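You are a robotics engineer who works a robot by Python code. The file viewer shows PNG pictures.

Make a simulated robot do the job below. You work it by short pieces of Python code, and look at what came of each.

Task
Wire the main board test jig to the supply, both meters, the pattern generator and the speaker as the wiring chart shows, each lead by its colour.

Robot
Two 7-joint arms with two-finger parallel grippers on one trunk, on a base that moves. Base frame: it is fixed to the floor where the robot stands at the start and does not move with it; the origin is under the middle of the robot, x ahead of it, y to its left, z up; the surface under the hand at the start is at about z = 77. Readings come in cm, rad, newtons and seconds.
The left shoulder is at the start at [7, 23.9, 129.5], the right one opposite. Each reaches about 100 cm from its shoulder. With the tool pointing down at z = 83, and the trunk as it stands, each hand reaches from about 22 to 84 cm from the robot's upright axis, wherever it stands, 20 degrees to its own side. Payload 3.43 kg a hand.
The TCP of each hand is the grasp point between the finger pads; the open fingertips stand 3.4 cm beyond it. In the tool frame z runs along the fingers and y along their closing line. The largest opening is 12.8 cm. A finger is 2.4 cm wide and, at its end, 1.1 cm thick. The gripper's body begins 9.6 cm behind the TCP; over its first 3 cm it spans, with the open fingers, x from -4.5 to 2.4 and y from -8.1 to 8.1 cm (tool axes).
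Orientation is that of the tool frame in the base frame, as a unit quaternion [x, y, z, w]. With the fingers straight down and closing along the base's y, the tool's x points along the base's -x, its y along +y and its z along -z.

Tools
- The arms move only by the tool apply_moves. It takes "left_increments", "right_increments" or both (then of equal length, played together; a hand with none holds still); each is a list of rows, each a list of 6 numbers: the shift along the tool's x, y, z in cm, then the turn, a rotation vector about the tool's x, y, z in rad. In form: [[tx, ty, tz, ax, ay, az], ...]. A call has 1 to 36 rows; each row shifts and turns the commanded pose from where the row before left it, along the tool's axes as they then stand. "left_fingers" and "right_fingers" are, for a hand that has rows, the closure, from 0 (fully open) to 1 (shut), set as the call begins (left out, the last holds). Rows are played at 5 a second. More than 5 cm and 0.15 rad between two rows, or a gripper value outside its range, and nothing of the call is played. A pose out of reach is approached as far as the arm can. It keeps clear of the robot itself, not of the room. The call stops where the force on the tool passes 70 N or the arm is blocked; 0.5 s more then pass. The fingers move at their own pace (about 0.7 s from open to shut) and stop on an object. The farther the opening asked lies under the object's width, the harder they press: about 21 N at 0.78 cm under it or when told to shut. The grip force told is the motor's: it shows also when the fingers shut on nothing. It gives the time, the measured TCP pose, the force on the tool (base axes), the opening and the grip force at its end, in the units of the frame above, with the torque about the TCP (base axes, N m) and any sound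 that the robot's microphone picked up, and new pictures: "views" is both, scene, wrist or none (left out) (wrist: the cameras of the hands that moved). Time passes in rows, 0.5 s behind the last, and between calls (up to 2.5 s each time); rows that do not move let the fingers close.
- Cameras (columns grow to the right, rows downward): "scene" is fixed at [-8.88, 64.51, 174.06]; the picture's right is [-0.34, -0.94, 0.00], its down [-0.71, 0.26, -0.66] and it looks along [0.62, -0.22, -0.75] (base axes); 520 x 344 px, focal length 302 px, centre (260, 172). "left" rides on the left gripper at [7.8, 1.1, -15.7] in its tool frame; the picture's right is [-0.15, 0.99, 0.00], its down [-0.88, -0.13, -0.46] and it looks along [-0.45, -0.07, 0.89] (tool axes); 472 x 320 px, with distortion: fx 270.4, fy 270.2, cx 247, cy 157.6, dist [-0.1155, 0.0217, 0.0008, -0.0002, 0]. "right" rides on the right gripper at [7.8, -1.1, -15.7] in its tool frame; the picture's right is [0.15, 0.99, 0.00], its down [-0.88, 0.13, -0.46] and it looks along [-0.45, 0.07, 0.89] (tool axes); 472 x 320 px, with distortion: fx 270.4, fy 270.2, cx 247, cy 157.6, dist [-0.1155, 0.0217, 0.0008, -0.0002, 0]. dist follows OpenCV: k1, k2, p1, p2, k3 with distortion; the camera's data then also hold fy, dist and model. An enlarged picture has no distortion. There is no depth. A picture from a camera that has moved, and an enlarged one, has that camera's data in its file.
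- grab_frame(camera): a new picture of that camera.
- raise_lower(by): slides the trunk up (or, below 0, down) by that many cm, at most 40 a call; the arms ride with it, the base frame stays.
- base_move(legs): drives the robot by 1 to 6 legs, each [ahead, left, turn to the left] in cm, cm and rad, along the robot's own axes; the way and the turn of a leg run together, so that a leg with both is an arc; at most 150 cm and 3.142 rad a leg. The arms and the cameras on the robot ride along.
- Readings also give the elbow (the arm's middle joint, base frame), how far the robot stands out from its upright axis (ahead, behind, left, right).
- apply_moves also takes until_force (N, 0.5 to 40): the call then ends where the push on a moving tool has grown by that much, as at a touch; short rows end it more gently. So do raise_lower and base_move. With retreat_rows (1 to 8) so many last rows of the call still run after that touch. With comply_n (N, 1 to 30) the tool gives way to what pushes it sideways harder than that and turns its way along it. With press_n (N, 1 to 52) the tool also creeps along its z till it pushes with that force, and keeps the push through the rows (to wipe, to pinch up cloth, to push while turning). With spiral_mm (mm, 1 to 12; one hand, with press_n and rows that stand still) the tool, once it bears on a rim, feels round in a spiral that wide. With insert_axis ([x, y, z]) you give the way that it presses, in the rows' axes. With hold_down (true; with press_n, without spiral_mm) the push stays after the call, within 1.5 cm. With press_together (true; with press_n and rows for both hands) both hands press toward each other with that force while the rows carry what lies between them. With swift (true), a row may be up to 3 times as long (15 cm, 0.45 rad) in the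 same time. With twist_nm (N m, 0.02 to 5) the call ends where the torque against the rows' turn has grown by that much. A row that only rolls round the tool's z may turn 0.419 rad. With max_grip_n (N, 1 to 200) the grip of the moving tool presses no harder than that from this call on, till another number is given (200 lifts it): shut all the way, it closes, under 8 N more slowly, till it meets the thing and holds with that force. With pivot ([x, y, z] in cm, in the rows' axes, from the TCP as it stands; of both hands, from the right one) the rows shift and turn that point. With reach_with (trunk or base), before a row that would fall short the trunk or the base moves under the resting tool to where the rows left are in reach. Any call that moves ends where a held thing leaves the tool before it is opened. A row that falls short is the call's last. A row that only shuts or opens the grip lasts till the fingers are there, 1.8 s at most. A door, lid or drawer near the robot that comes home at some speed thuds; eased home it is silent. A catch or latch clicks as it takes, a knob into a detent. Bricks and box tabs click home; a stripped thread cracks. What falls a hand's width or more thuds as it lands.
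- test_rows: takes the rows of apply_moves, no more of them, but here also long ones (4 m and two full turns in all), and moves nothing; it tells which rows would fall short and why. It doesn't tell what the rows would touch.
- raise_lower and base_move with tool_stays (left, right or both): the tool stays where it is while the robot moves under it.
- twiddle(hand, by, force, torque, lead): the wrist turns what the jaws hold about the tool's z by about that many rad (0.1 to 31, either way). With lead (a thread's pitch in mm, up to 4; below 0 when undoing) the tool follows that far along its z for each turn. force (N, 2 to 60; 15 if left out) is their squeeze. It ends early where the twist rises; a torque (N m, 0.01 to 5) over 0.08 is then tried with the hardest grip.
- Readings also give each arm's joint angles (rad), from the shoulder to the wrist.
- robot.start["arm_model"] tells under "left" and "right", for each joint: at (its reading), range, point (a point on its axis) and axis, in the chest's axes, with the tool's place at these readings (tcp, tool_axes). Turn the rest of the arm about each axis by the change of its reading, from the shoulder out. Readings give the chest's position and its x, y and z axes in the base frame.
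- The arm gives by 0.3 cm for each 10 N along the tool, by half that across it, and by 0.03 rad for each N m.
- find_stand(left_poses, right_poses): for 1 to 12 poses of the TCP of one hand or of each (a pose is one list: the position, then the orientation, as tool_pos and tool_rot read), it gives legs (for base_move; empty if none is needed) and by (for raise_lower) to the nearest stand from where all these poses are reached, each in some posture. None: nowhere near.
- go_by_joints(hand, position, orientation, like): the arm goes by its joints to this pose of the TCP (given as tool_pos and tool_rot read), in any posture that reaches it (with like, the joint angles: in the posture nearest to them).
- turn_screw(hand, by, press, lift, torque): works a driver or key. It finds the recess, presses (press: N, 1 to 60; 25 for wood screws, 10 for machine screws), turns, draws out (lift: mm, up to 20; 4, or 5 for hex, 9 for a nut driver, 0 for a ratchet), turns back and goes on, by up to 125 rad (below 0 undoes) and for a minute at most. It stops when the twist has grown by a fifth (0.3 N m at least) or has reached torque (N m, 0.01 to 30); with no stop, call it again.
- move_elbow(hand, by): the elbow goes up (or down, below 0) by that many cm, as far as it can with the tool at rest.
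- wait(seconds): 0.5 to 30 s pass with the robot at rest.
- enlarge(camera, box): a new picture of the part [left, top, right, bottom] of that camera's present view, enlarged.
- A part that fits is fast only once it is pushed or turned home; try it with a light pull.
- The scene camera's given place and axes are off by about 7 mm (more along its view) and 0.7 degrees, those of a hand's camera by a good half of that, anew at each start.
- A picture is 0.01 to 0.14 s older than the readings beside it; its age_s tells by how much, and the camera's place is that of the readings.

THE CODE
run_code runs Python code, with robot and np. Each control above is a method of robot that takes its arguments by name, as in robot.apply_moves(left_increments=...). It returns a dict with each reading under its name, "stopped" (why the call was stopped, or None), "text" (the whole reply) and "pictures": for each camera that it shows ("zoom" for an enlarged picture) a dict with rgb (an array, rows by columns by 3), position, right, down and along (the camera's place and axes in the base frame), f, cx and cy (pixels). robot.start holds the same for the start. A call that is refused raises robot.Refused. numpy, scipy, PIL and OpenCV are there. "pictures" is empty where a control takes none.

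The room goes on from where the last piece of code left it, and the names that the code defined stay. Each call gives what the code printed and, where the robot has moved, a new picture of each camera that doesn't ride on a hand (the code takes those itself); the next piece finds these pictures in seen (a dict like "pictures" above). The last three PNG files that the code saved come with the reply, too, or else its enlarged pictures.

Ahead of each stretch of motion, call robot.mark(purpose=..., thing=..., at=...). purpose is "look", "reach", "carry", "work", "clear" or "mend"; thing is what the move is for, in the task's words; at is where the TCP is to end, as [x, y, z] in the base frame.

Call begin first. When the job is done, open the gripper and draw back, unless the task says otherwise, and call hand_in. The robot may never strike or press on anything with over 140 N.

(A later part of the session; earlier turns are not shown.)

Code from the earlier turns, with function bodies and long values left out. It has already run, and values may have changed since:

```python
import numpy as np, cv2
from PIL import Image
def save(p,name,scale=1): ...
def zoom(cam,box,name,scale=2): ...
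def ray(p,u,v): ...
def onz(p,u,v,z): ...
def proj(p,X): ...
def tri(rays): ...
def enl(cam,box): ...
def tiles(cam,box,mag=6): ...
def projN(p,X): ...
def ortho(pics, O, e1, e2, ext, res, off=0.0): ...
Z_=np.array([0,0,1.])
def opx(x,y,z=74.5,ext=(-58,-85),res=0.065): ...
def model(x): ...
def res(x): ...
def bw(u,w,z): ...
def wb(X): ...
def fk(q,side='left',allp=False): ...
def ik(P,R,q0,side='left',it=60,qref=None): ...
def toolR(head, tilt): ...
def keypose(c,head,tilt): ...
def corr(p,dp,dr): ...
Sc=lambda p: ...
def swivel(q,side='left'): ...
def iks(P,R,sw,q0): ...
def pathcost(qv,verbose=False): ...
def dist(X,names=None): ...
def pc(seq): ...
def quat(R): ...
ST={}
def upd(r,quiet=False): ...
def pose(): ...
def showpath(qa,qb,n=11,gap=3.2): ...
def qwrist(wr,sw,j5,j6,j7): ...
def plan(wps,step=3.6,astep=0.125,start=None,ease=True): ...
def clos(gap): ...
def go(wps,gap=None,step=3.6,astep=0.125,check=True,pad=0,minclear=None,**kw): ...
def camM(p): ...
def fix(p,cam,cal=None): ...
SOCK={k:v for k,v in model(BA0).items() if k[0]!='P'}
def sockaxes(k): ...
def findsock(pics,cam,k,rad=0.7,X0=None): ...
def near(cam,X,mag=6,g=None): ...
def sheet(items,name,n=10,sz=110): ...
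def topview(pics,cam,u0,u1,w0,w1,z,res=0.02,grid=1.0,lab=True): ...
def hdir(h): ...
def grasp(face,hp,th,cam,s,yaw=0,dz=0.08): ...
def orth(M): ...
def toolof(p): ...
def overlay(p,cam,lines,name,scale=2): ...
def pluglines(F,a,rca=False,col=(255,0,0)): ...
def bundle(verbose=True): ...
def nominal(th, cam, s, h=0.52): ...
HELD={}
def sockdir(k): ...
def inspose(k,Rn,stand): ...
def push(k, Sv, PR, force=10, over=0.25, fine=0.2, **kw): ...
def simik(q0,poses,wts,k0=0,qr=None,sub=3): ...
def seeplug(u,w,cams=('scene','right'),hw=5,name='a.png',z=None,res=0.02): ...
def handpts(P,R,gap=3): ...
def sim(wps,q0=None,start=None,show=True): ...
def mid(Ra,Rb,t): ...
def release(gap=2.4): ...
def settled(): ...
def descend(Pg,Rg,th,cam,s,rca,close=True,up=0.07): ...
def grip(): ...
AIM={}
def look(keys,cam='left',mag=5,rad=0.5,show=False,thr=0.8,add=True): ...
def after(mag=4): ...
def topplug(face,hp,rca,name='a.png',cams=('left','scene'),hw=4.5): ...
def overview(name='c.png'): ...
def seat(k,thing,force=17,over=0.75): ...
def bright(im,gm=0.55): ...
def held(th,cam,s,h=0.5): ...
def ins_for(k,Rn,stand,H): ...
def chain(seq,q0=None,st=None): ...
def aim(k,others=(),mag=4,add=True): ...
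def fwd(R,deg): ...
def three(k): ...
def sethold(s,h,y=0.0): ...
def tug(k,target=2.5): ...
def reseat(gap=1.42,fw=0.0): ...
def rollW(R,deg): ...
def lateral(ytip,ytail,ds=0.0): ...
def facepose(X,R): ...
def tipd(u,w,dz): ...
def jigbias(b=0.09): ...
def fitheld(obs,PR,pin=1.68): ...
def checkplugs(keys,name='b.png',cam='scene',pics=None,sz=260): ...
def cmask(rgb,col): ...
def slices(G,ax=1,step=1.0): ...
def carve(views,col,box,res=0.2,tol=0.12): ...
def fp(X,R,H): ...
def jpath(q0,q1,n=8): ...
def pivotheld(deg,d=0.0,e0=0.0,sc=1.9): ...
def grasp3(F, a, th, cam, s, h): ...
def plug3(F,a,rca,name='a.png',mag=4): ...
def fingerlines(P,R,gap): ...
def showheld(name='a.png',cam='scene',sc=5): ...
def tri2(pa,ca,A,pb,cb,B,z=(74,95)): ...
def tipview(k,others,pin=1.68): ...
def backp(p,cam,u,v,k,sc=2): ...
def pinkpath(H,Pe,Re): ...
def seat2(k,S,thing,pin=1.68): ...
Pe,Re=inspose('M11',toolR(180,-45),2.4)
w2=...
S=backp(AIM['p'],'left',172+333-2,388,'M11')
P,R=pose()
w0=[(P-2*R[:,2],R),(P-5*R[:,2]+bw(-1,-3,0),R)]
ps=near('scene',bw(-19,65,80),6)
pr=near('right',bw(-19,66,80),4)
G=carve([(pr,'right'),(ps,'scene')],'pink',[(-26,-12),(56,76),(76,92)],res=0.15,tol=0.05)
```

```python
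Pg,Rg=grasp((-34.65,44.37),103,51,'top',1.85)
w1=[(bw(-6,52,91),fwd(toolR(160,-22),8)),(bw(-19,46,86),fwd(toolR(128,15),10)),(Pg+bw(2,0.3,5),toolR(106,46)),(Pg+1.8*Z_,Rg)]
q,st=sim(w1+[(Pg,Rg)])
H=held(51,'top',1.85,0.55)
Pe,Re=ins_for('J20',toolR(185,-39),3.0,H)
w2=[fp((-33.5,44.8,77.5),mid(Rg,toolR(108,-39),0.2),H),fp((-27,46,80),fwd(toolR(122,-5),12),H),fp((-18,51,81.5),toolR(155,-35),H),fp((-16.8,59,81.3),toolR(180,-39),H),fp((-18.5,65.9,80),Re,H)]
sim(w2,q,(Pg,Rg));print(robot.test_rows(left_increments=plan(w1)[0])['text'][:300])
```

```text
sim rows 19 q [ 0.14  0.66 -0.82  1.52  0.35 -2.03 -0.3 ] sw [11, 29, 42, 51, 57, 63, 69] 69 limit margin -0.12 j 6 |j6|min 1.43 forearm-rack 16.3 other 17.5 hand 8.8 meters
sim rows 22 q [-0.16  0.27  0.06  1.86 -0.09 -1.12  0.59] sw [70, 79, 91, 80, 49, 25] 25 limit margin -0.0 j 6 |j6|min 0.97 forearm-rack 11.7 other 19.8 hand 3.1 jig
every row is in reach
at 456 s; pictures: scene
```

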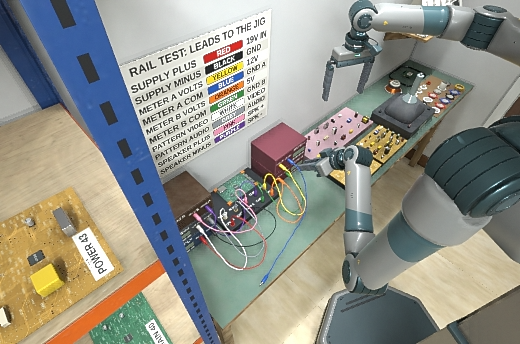

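```python
for th in (51,46,42):
  for yaw in (0,-12):
    Pg_,Rg_=grasp((-34.65,44.37),103,th,'top',1.9,yaw=yaw)
    print(th,yaw,[(sw,iks(Pg_,Rg_,sw,q)[0][5].round(2)) for sw in (20,40,60,80)])
```

```text
51 0 [(20, np.float64(-1.97)), (40, np.float64(-2.06)), (60, np.float64(-2.06)), (80, np.float64(-1.97))]
51 -12 [(20, np.float64(-1.86)), (40, np.float64(-1.98)), (60, np.float64(-2.02)), (80, np.float64(-1.97))]
46 0 [(20, np.float64(-1.94)), (40, np.float64(-2.02)), (60, np.float64(-2.02)), (80, np.float64(-1.92))]
46 -12 [(20, np.float64(-1.83)), (40, np.float64(-1.94)), (60, np.float64(-1.97)), (80, np.float64(-1.91))]
42 0 [(20, np.float64(-1.91)), (40, np.float64(-1.99)), (60, np.float64(-1.98)), (80, np.float64(-1.87))]
42 -12 [(20, np.float64(-1.8)), (40, np.float64(-1.91)), (60, np.float64(-1.93)), (80, np.float64(-1.86))]
at 456 s; pictures: none, as the robot has not moved
```

```python
Pg,Rg=grasp((-34.65,44.37),103,47,'top',1.85,yaw=-14)
w1=[(bw(-6,53,90.5),fwd(toolR(155,-25),8)),(bw(-19,47.5,84.5),fwd(toolR(118,10),12)),(Pg+bw(2,0.5,4.2),fwd(toolR(92,42),4)),(Pg+1.6*Z_,Rg)]
q,st=sim(w1+[(Pg,Rg)]);t=robot.test_rows(left_increments=plan(w1+[(Pg,Rg)])[0])['text'];print(t[:300])
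if 'every row' in t:
    robot.mark(purpose='reach',thing='blue lead, plug for GND A',at=Pg.round(1).tolist())
    go(w1,gap=2.6,minclear=2,pad=1)
    topplug((-34.65,44.37),103,False,'a.png');overview()
```

```text
sim rows 19 q [ 0.1   0.74 -0.91  1.68  0.26 -1.94 -0.38] sw [12, 34, 49, 60, 65, 70, 75] 75 limit margin 0.01 j 6 |j6|min 1.41 forearm-rack 14.2 other 18.9 hand 8.7 meters
every row is in reach
t 460.2 stop: None | tcp [-31.13  44.88  78.98] F [ 0.7  0.6 -0.2] gap 2.6 0.2 | q [ 0.1   0.76 -0.9   1.75  0.27 -1.99 -0.37] el [-42.  32. 109.] chest z 141.77
   > left joints allow a turn about the tool's z of: [3.142, -4.538]
   rows 20 clear 8.7 meters err [0.05 0.12 0.1 ] 0.2 swivel 75
at 460 s; pictures: scene, a.png, c.png
```

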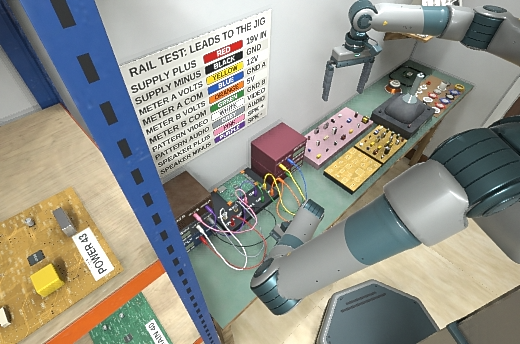

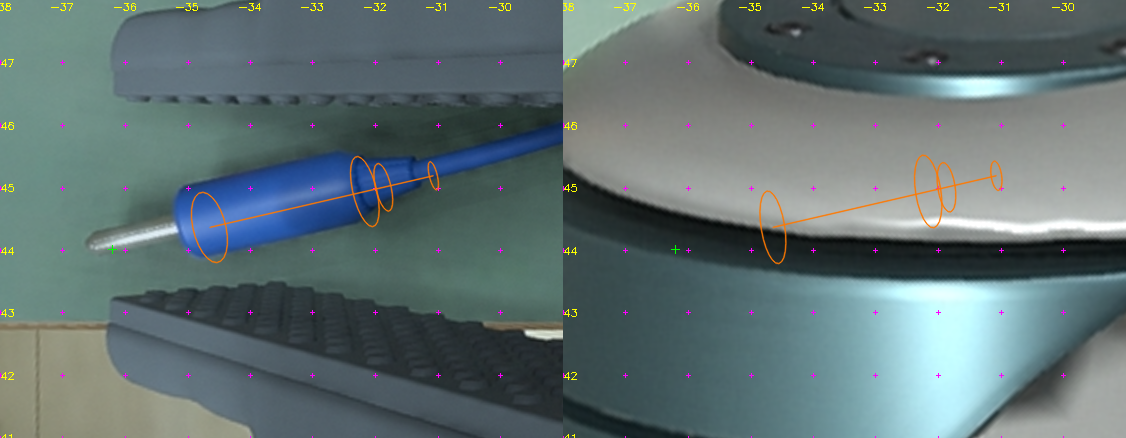

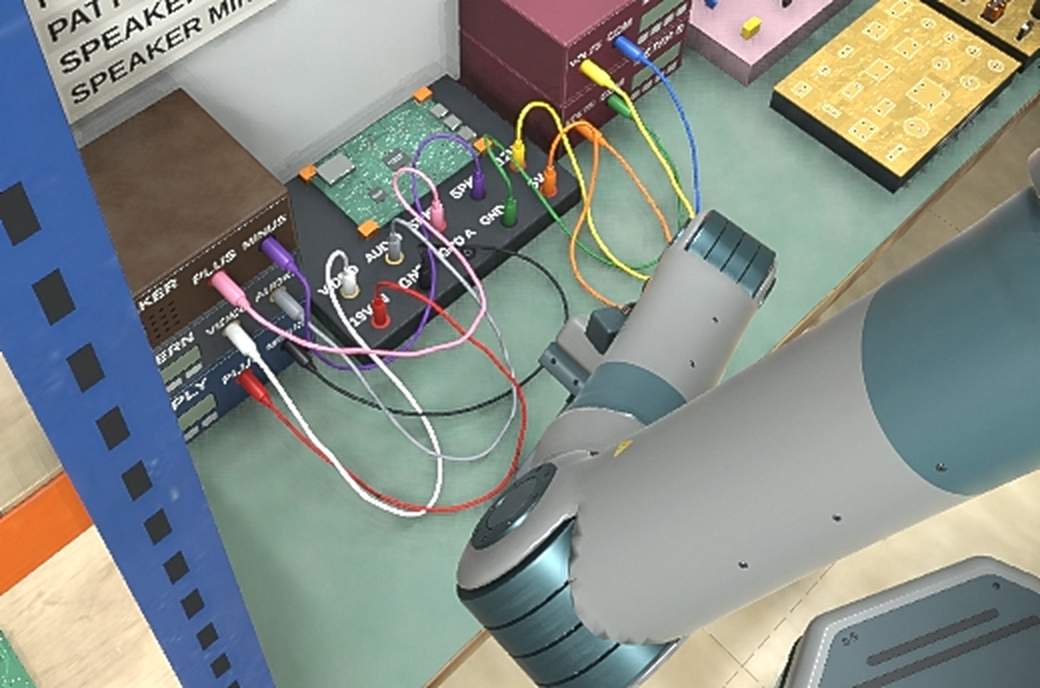

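```python
Pg,Rg=grasp((-34.95,44.46),103,47,'top',1.9,yaw=-14)
print(descend(Pg,Rg,47,'top',1.9,False,up=0.02))
P,R=pose();H=dict(HELD)
Pe,Re=ins_for('J20',toolR(185,-43),3.0,H)
for v in (0,1):
    w2=[fp((-33.5,45.2,77.3),fwd(toolR(93,32),4),H),fp((-27,47,79.5),fwd(toolR(118,-3),16),H),fp((-18,51.5,81.5),toolR(158,-38),H),fp((-16.8,59,81.3),toolR(180,-43),H),fp((-18.5,65.9,80),Re,H)] if v else [fp((-33,45.2,77.3),fwd(toolR(96,36),6),H),fp((-24,47,79),fwd(toolR(125,12),18),H),fp((-16,51.5,81.5),toolR(165,-28),H),fp((-16.5,59,81.3),toolR(182,-43),H),fp((-18.5,65.9,80),Re,H)]
    sim(w2)
```

```text
t 462.7 stop: None | tcp [-31.56  44.82  77.21] F [ 0.6 -0.5  0.5] gap 2.54 0.0 | q [ 0.09  0.75 -0.9   1.7   0.27 -1.94 -0.38] el [-42.  32. 109.] chest z 141.77
   > left joints allow a turn about the tool's z of: [3.142, -4.363]
   > a touch in row 8; it went on from row 13
corner [-33.22  44.83  74.  ] err [-0.14 -0.06 -0.07]
gap 1.04 21.0 [ 0.8 -0.5  1.6]
True
sim rows 21 q [-0.19  0.39 -0.09  1.86 -0.16 -1.07  0.82] sw [75, 73, 69, 59, 43, 36] 36 limit margin 0.08 j 6 |j6|min 1.07 forearm-rack 12.6 other 20.9 hand 3.0 jig
sim rows 22 q [-0.19  0.33 -0.03  1.86 -0.16 -1.05  0.74] sw [76, 86, 98, 86, 58, 31] 31 limit margin 0.09 j 6 |j6|min 0.9 forearm-rack 10.3 other 21.0 hand 3.0 jig
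at 463 s; pictures: scene, a.png
```

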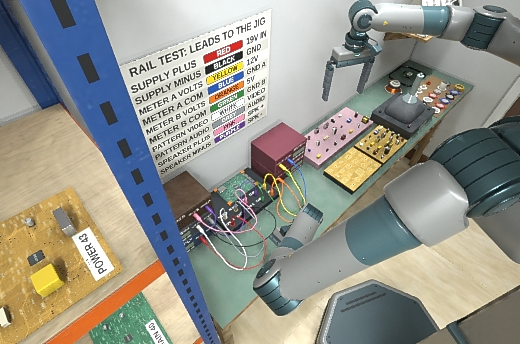

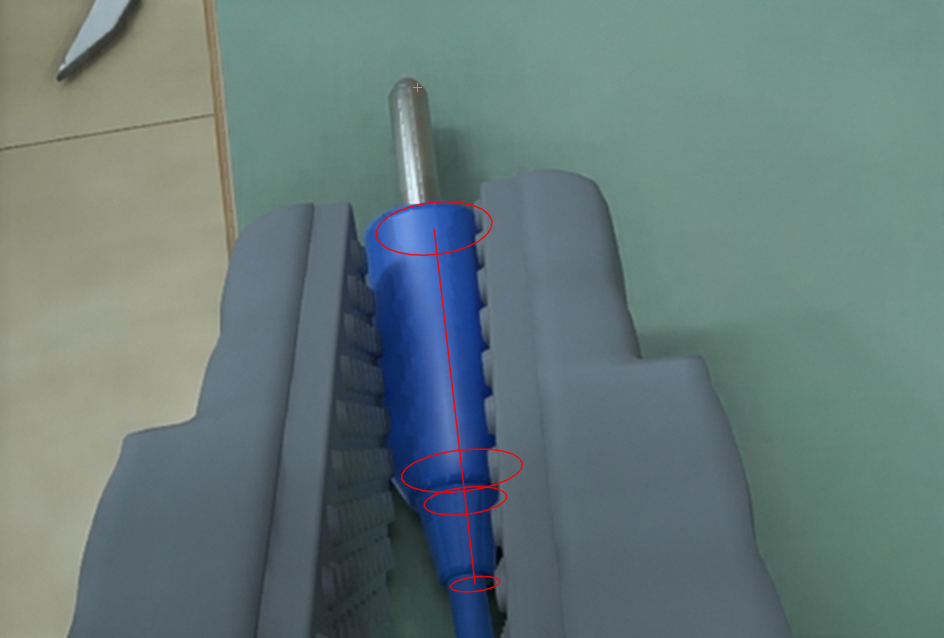

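```python
sethold(1.88,0.57,-0.09);lateral(-0.01,0.01);H=dict(HELD)
Pe,Re=inspose('J20',toolR(185,-43),3.0)
w2=[fp((-33,45.2,77.3),fwd(toolR(96,36),6),H),fp((-24,47,79),fwd(toolR(125,12),18),H),fp((-16,51.5,81.5),toolR(165,-28),H),fp((-16.5,59,81.3),toolR(182,-43),H),fp((-18.3,65.8,79.9),Re,H)]
robot.mark(purpose='carry',thing='blue lead, plug for GND A',at=Pe.round(1).tolist())
go(w2,minclear=1.5,step=3.0,pad=1)
aim('J20',[]);overview()
save(robot.grab_frame(camera='left')['pictures']['left'],'b.png',2)
```

```text
t 468.0 stop: None | tcp [-18.14  62.94  83.39] F [-0.2  0.2  0.4] gap 1.07 21.0 | q [-0.2   0.38 -0.08  1.87 -0.17 -1.07  0.82] el [-35.  18. 102.] chest z 141.76
   > left joints allow a turn about the tool's z of: [5.585, -1.571]
   rows 22 clear 3.0 jig err [ 0.01 -0.23 -0.06] 0.13 swivel 35
J20 0.94 [-0.07 -0.07  0.  ] | 
offset [-0.07 -0.07  0.  ] lat [0.42 1.54 0.  ] dist 2.94 axis [ 0.001 -0.005 -1.   ]
at 468 s; pictures: scene, a.png, c.png, b.png
```

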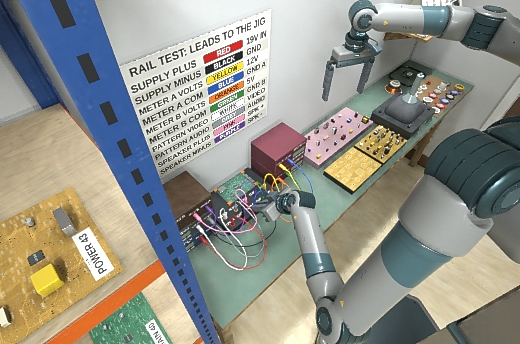

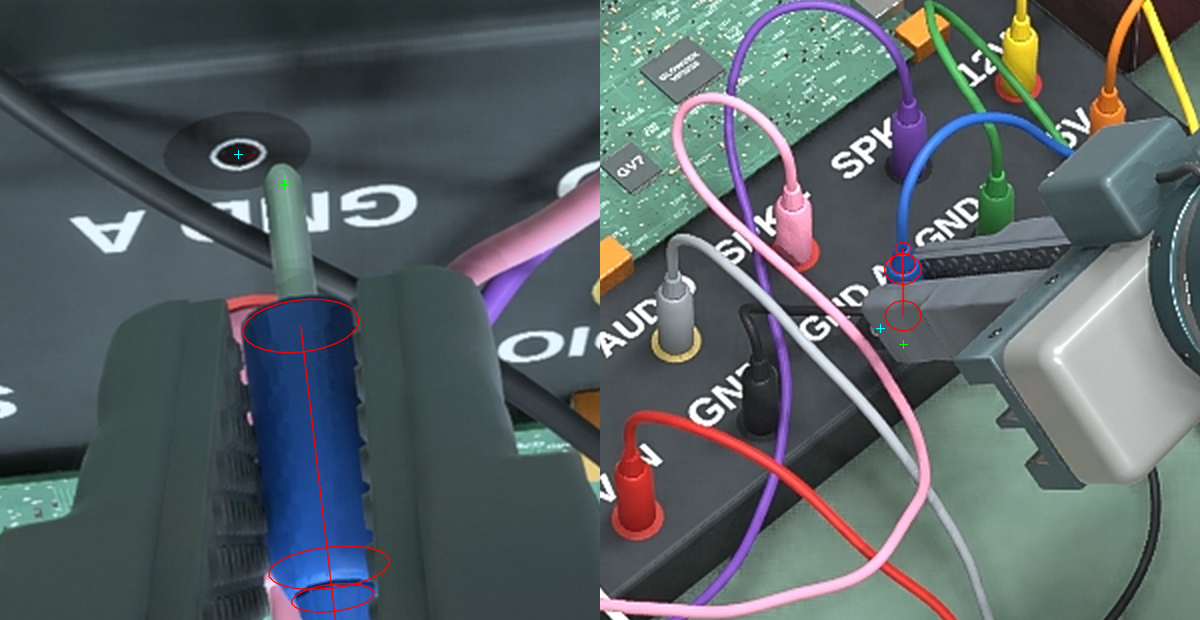

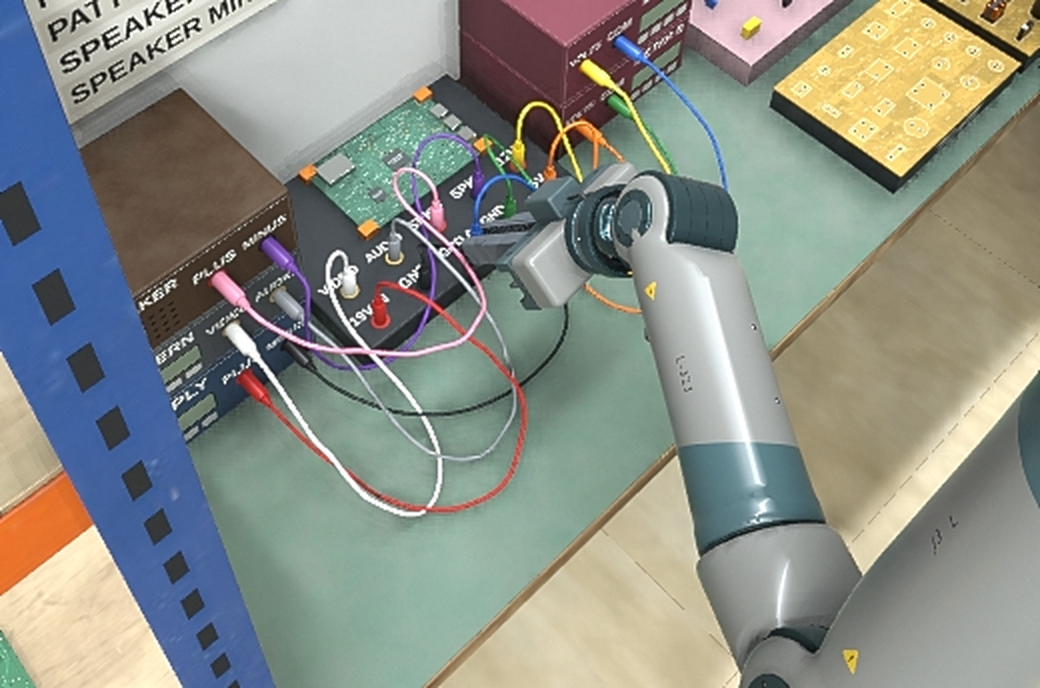

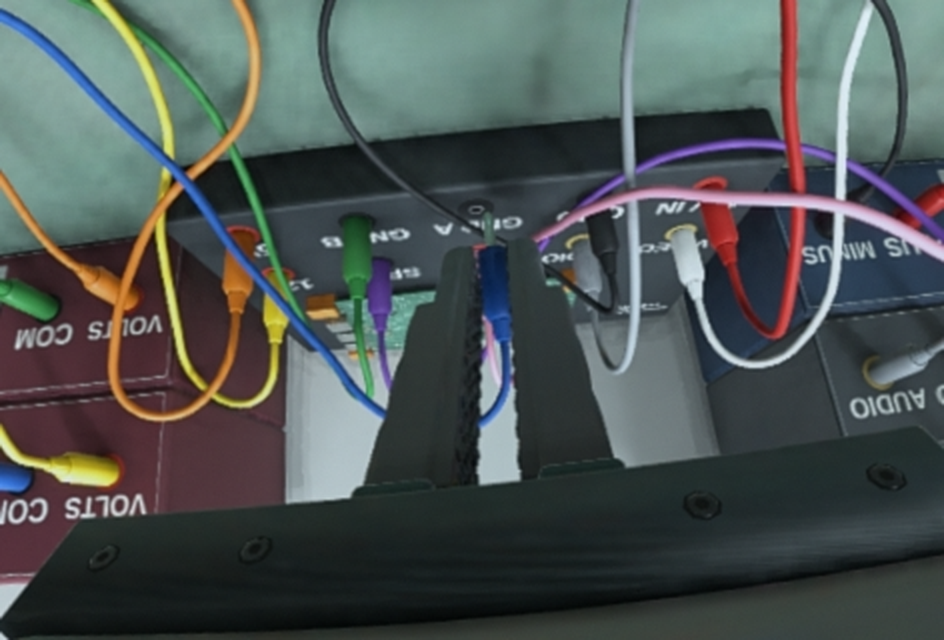

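```python
pivotheld(2.0,0.05)
P,R=pose()
Pe,Re=inspose('J20',R,2.1);Pe=Pe+bw(-0.07,0,0)
wps=[facepose((-18.25,66.3,79.0),Re),facepose((-17.4,67.8,78.95),Re),facepose((-16.0,69.3,78.95),Re)]
robot.mark(purpose='work',thing='black cord, away from GND A',at=wps[-1][0].round(1).tolist())
rows,poses=plan(wps,0.7,0.05);rows2,_=plan([(Pe,Re)],0.8,0.05,start=poses[-1])
r=upd(robot.apply_moves(left_increments=rows+rows2+[[0]*6],until_force=4))
aim('J20',[])
ps=near('scene',bw(-19,65,80),6);save(ps,'b.png',2)
pr=near('right',bw(-19,66,80),4);save(pr,'c.png',2)
```

```text
t 471.8 stop: None | tcp [-18.02  64.84  82.72] F [ 0.4 -0.2  0. ] gap 1.06 21.0 | q [-0.17  0.37 -0.09  1.81 -0.2  -1.01  0.83] el [-34.  19. 102.] chest z 141.74
   > left joints allow a turn about the tool's z of: [5.585, -1.571]
J20 0.95 [-0.03 -0.08  0.  ] | 
offset [-0.03 -0.08  0.  ] lat [ 0.16 -0.4   0.  ] dist 2.1 axis [ 0.004 -0.007 -1.   ]
at 472 s; pictures: scene, a.png, b.png, c.png
```

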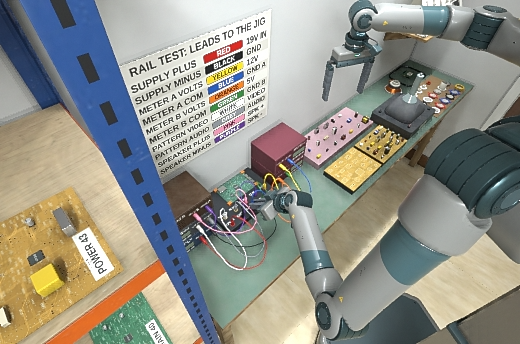

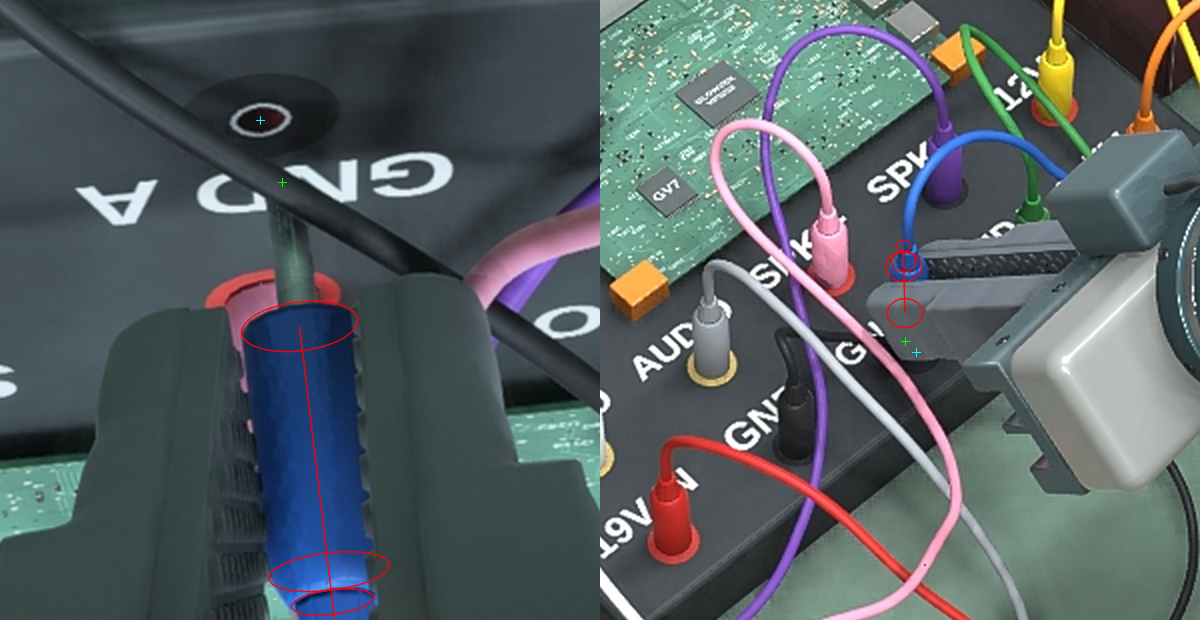

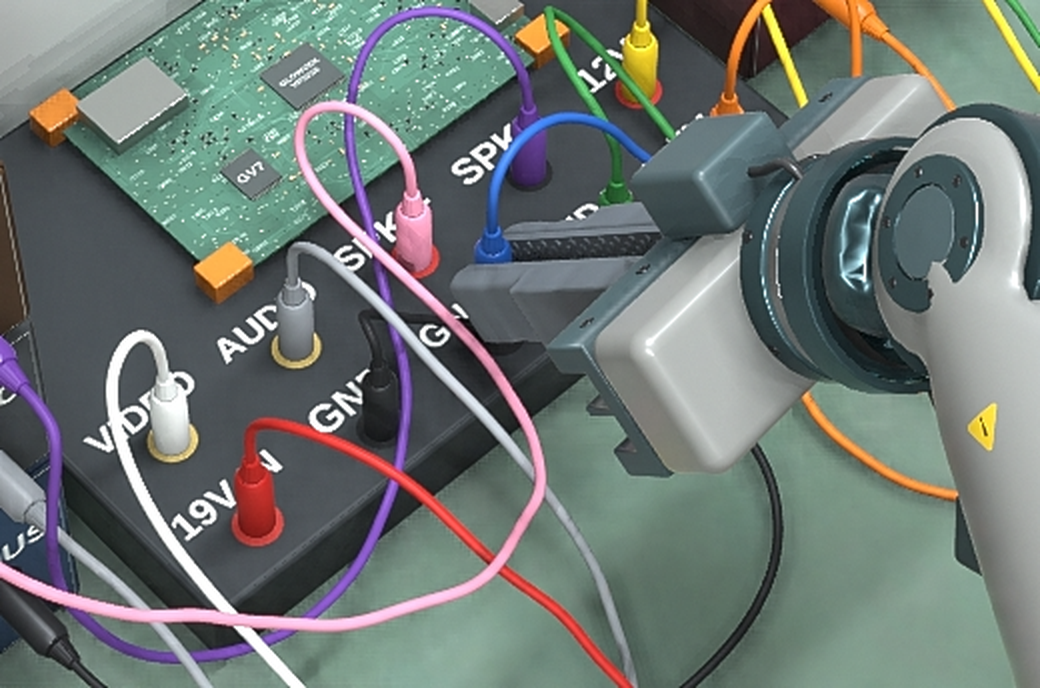

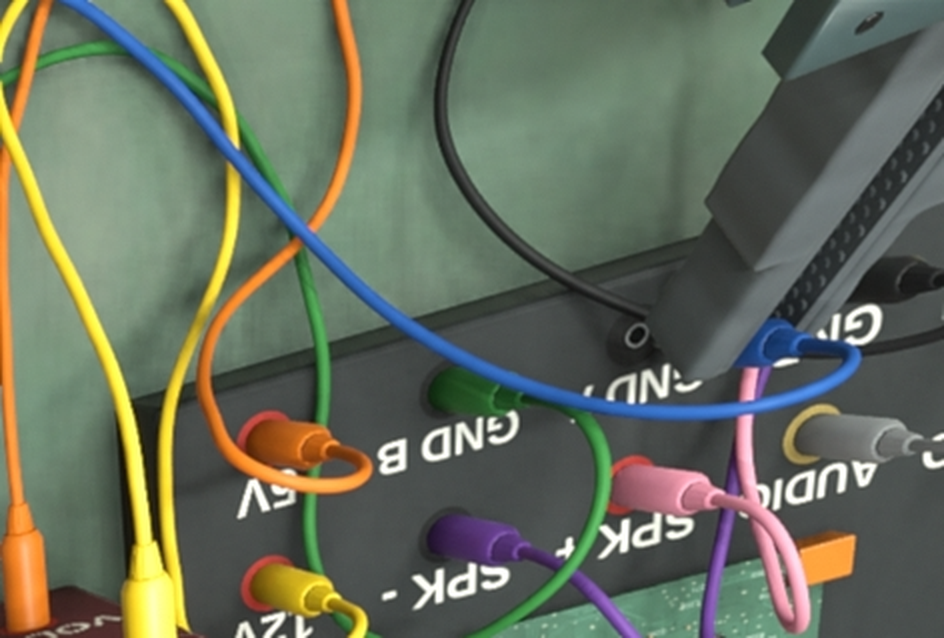

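```python
P,R=settled();T=wb(P+R@(HELD['F']+1.68*HELD['a']));print(T.round(2))
Pe,Re=inspose('J20',R,2.0);Pe=Pe+bw(-0.05,-0.1,0)
wps=[facepose((-18.3,67.65,78.8),Re),facepose((-19.0,66.9,78.8),Re),facepose((-20.0,65.9,78.8),Re)]
robot.mark(purpose='mend',thing='black cord, away from GND A',at=wps[-1][0].round(1).tolist())
rows,poses=plan(wps,0.6,0.05);rows2,_=plan([(Pe,Re)],0.8,0.05,start=poses[-1])
r=upd(robot.apply_moves(left_increments=rows+rows2+[[0]*6],until_force=4))
aim('J20',[])
pl2=near('left',SOCK['J20'],2.2);save(pl2,'b.png',2)
pr=near('right',bw(-19,66,79),6);save(pr,'c.png',2)
```

```text
[-18.1   67.55  77.44]
t 474.8 stop: None | tcp [-17.6   64.43  82.54] F [0.2 0.1 0.3] gap 1.06 21.0 | q [-0.18  0.35 -0.08  1.81 -0.22 -1.    0.82] el [-34.  19. 102.] chest z 141.74
   > left joints allow a turn about the tool's z of: [5.585, -1.571]
J20 0.96 [ 0.02 -0.11  0.  ] | 
offset [ 0.02 -0.11  0.  ] lat [-0.04 -0.06  0.  ] dist 1.94 axis [ 0.001 -0.003 -1.   ]
at 475 s; pictures: scene, a.png, b.png, c.png
```

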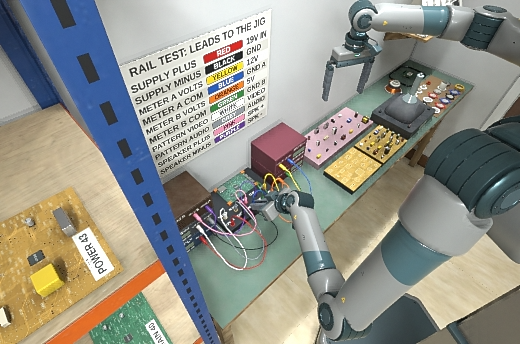

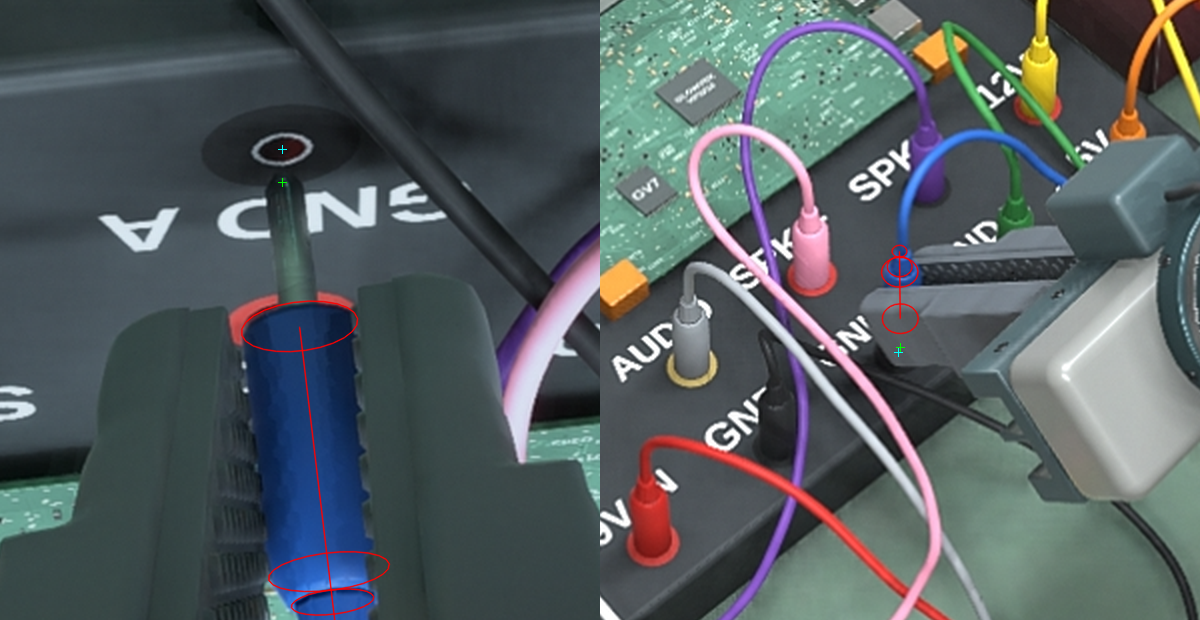

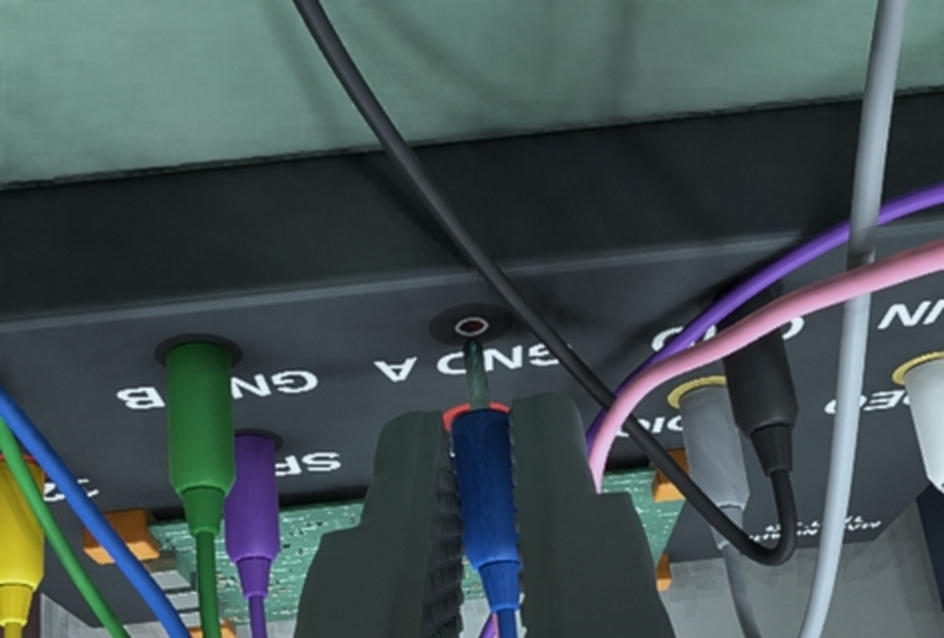

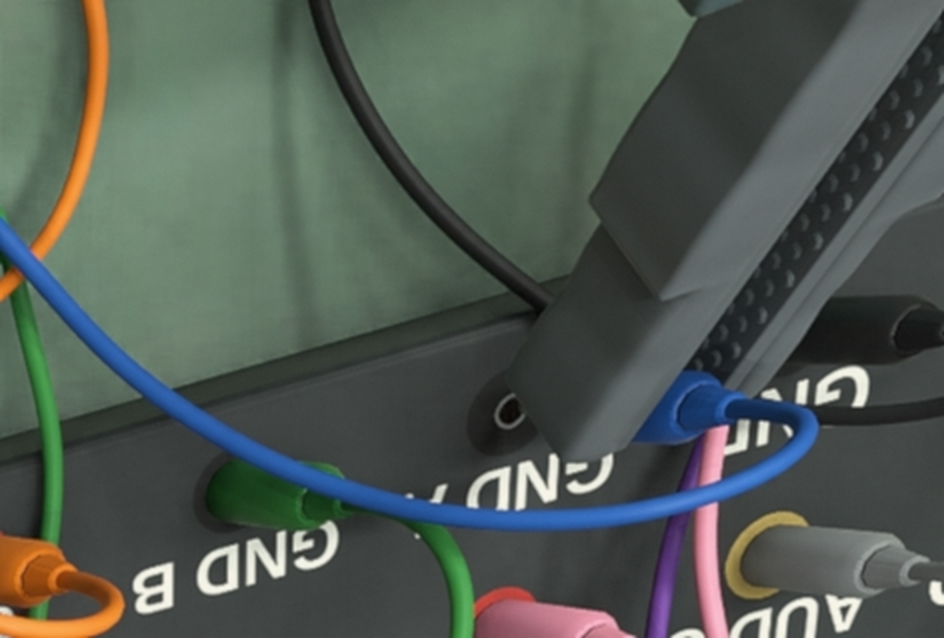

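```python
S=AIM['S']-0.04*hdir(185)-0.05*Z_
seat2('J20',S,'blue lead into GND A')
```

```text
lat [-0.04 -0.02  0.  ] free 0.31
t 476.4 stop: None | tcp [-17.65  64.44  81.63] F [0.5 0.8 1.2] gap 1.06 21.1 | q [-0.17  0.35 -0.09  1.78 -0.24 -0.98  0.84] el [-34.  19. 102.] chest z 141.75
   > left joints allow a turn about the tool's z of: [5.585, -1.571]
to go 1.16
t 478.4 stop: None | tcp [-17.7   64.47  80.46] F [-0.3  0.5 15.5] gap 1.06 20.3 | q [-0.17  0.34 -0.09  1.74 -0.26 -0.93  0.85] el [-33.  19. 101.] chest z 141.83
   > left joints allow a turn about the tool's z of: [5.585, -1.571]
   > heard: snap
tug: pull 7.3 moved -0.07 []
SEATED
at 480 s; pictures: scene, a.png
```

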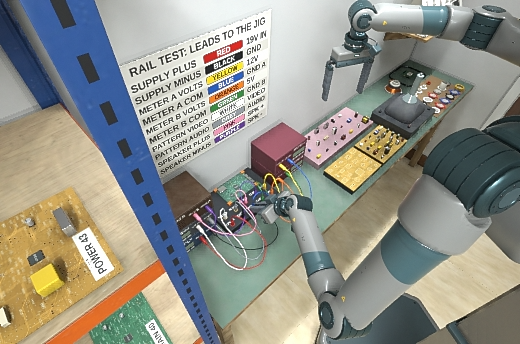

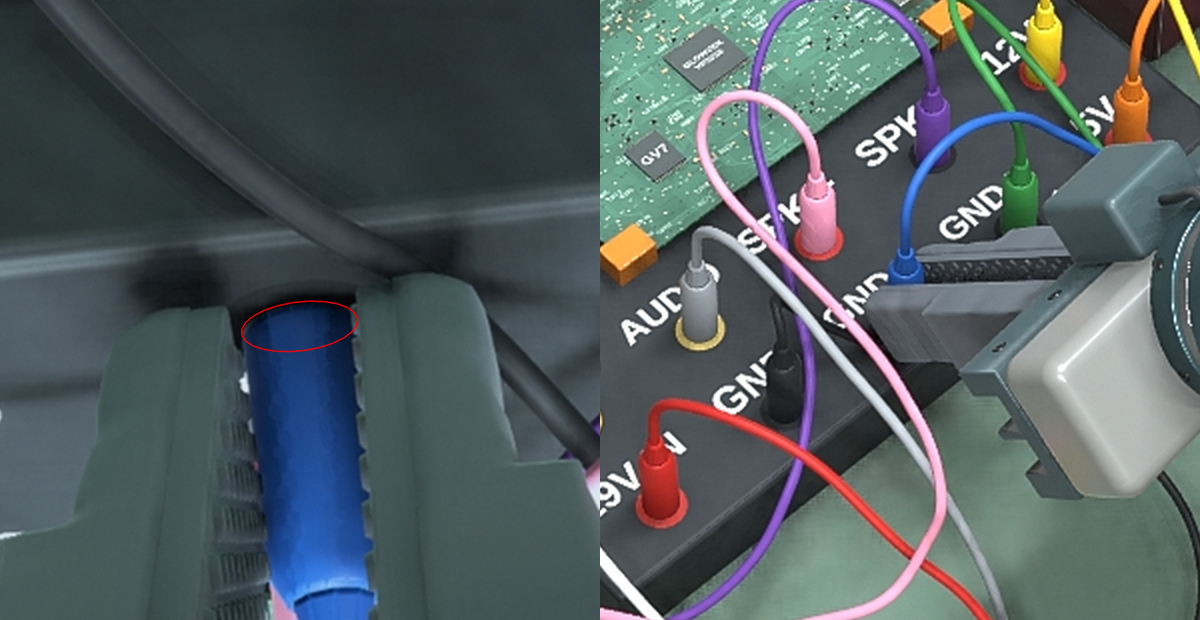

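```python
P,R=pose()
Pn=P-10*R[:,2]+bw(0.5,-1.5,0);Pf=bw(-12,47,96);Rf=toolR(188,-36)
sim([(P-3*R[:,2],R),(Pn,R),(Pf,Rf)])
robot.mark(purpose='clear',thing='blue lead',at=Pf.round(1).tolist())
release(1.9)
go([(P-3*R[:,2],R),(Pn,R)],step=3.2)
go([(Pf,Rf)],gap=12.8,pad=1)
overview()
checkplugs(['J00','J10','J20','J30','J40','J01','J11','J21','J31','J41','M00','M10'],'a.png')
checkplugs(['L00','L10','L01','L11','L02','L12','M01','M11'],'b.png')
```

```text
sim rows 8 q [-0.32  0.19 -0.18  2.46 -0.33 -1.66  0.72] sw [33, 32, 31, 29, 25, 21, 15, 12] 12 limit margin 0.05 j 4 |j6|min 1.0 forearm-rack 29.4 other 24.2 hand 1.6 jig
t 482.7 stop: None | tcp [-16.59  55.93  88.  ] F [ 0.7  0.3 -0.4] gap 1.86 0.0 | q [-0.34  0.31 -0.09  2.12 -0.29 -1.17  0.82] el [-35.  12. 102.] chest z 141.82
   > left joints allow a turn about the tool's z of: [5.585, -1.222]
   rows 5 clear 1.3 jig err [ 0.   -0.17  0.38] 0.16 swivel 29
t 484.4 stop: None | tcp [-11.94  46.97  95.77] F [-0.1 -0.7 -0.5] gap 12.8 0.0 | q [-0.33  0.18 -0.18  2.46 -0.35 -1.64  0.72] el [-30.  10. 101.] chest z 141.84
   > left joints allow a turn about the tool's z of: [5.76, -0.873]
   rows 6 clear 12.3 jig err [ 0.06 -0.03 -0.23] 0.44 swivel 11
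at 484 s; pictures: scene, c.png, a.png, b.png
```

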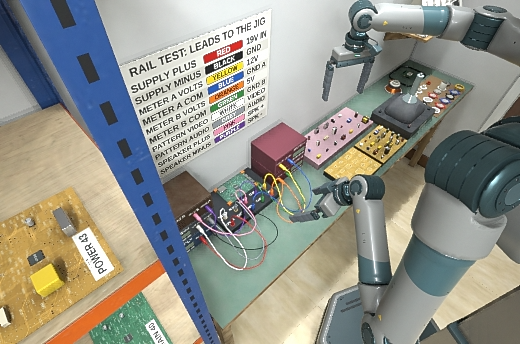

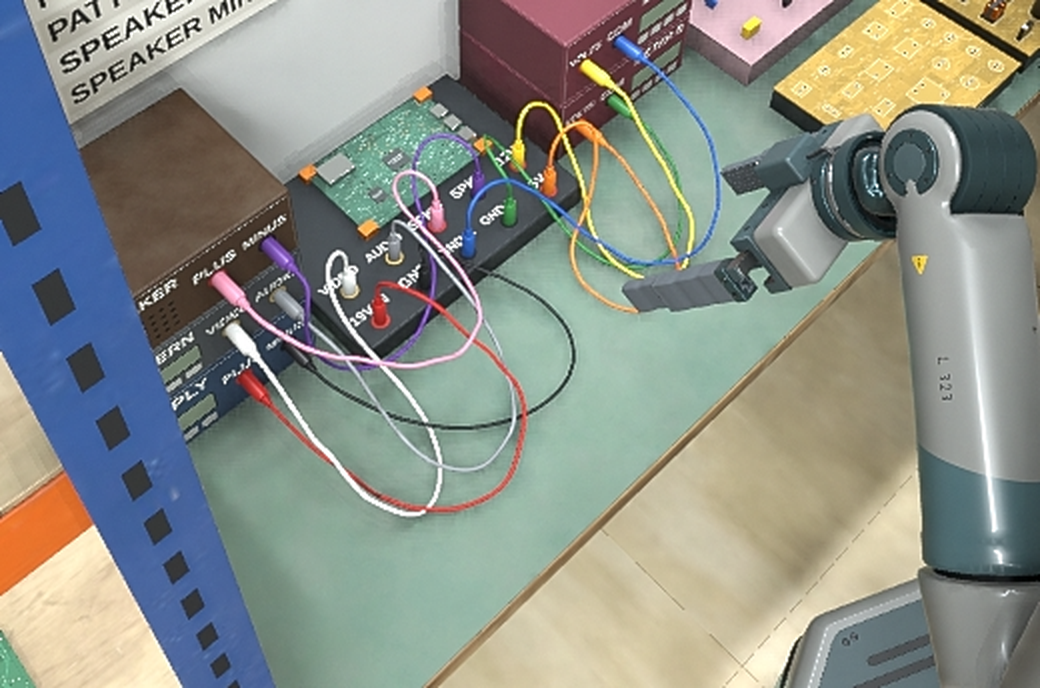

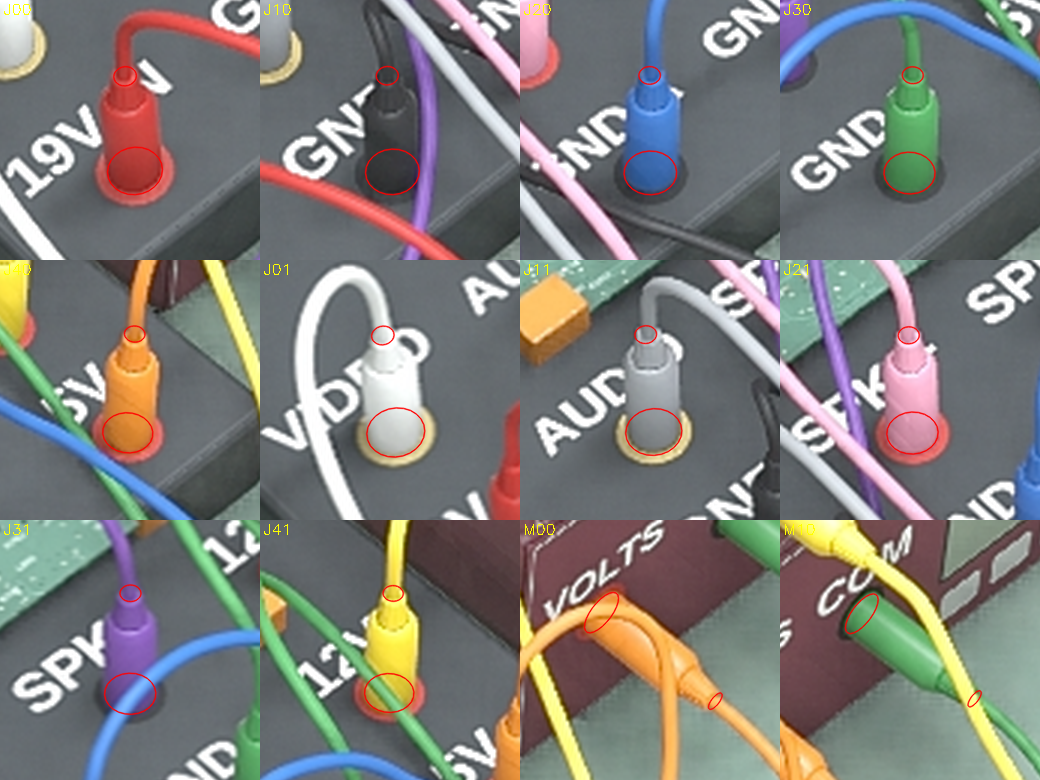

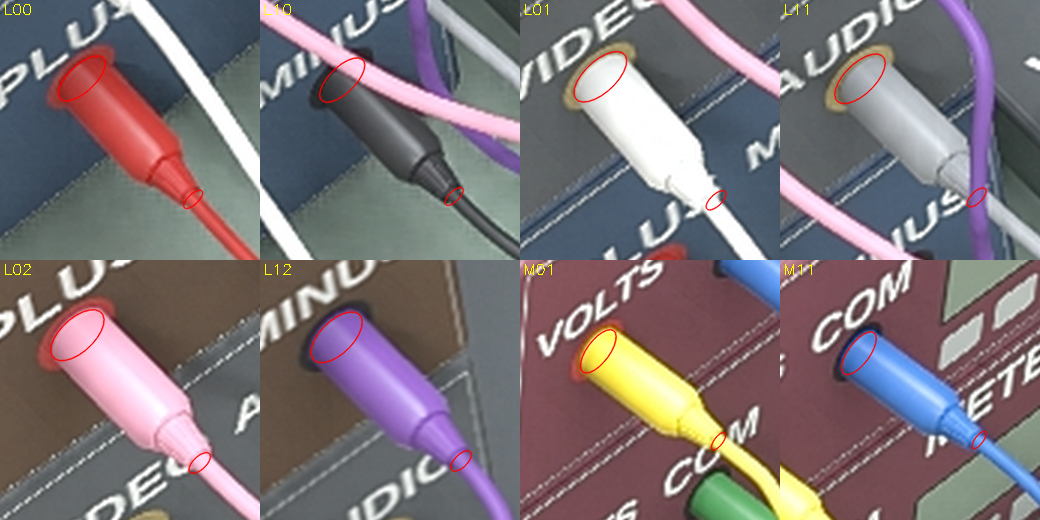

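```python
zoom('scene',[115,5,285,175],'a.png',2)
s0=robot.start['pictures']['scene']['rgb'];s1=robot.grab_frame(camera='scene')['pictures']['scene']['rgb']
d=np.clip(np.abs(cv2.GaussianBlur(s0,(3,3),0).astype(int)-cv2.GaussianBlur(s1,(3,3),0).astype(int))*3,0,255).astype(np.uint8)
Image.fromarray(np.vstack([np.hstack([s0,s1]),np.hstack([d,np.zeros_like(d)])])).save('b.png')
save(robot.grab_frame(camera='left')['pictures']['left'],'c.png',2)
print(ST['left_finger_gap'],ST['right_finger_gap'])
```

```text
12.8 12.79
at 484 s; pictures: a.png, b.png, c.png
```

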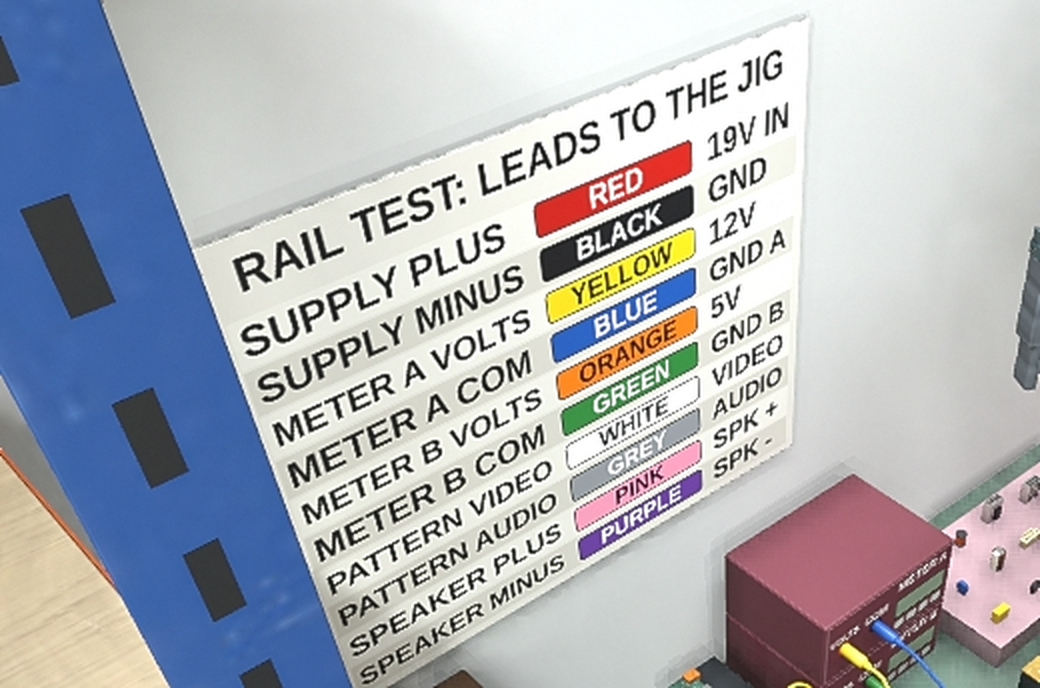

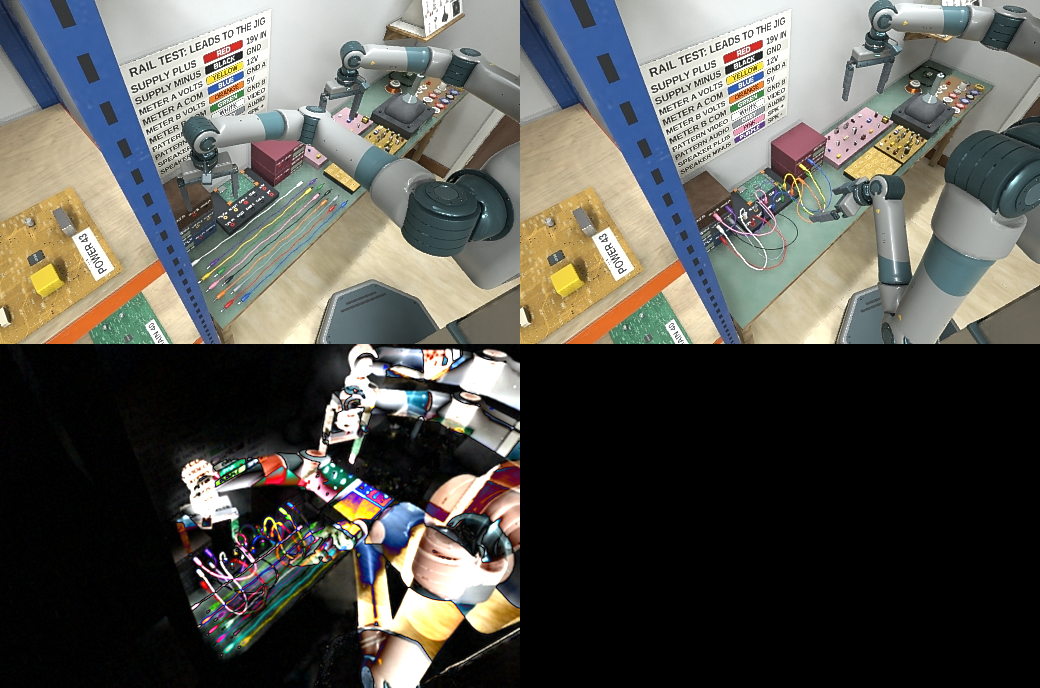

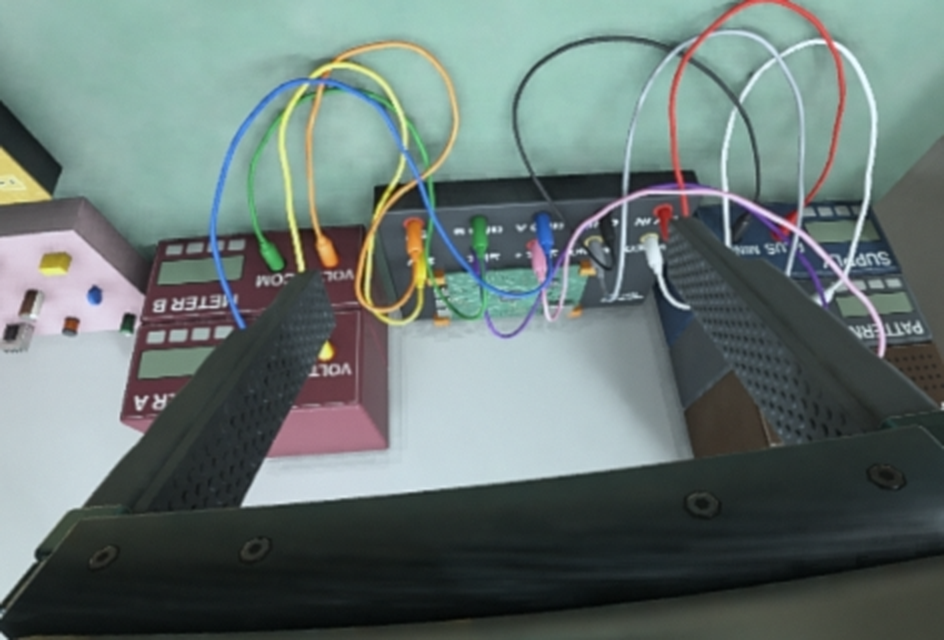

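Request:
hand_in()

```text
Handed in.
```

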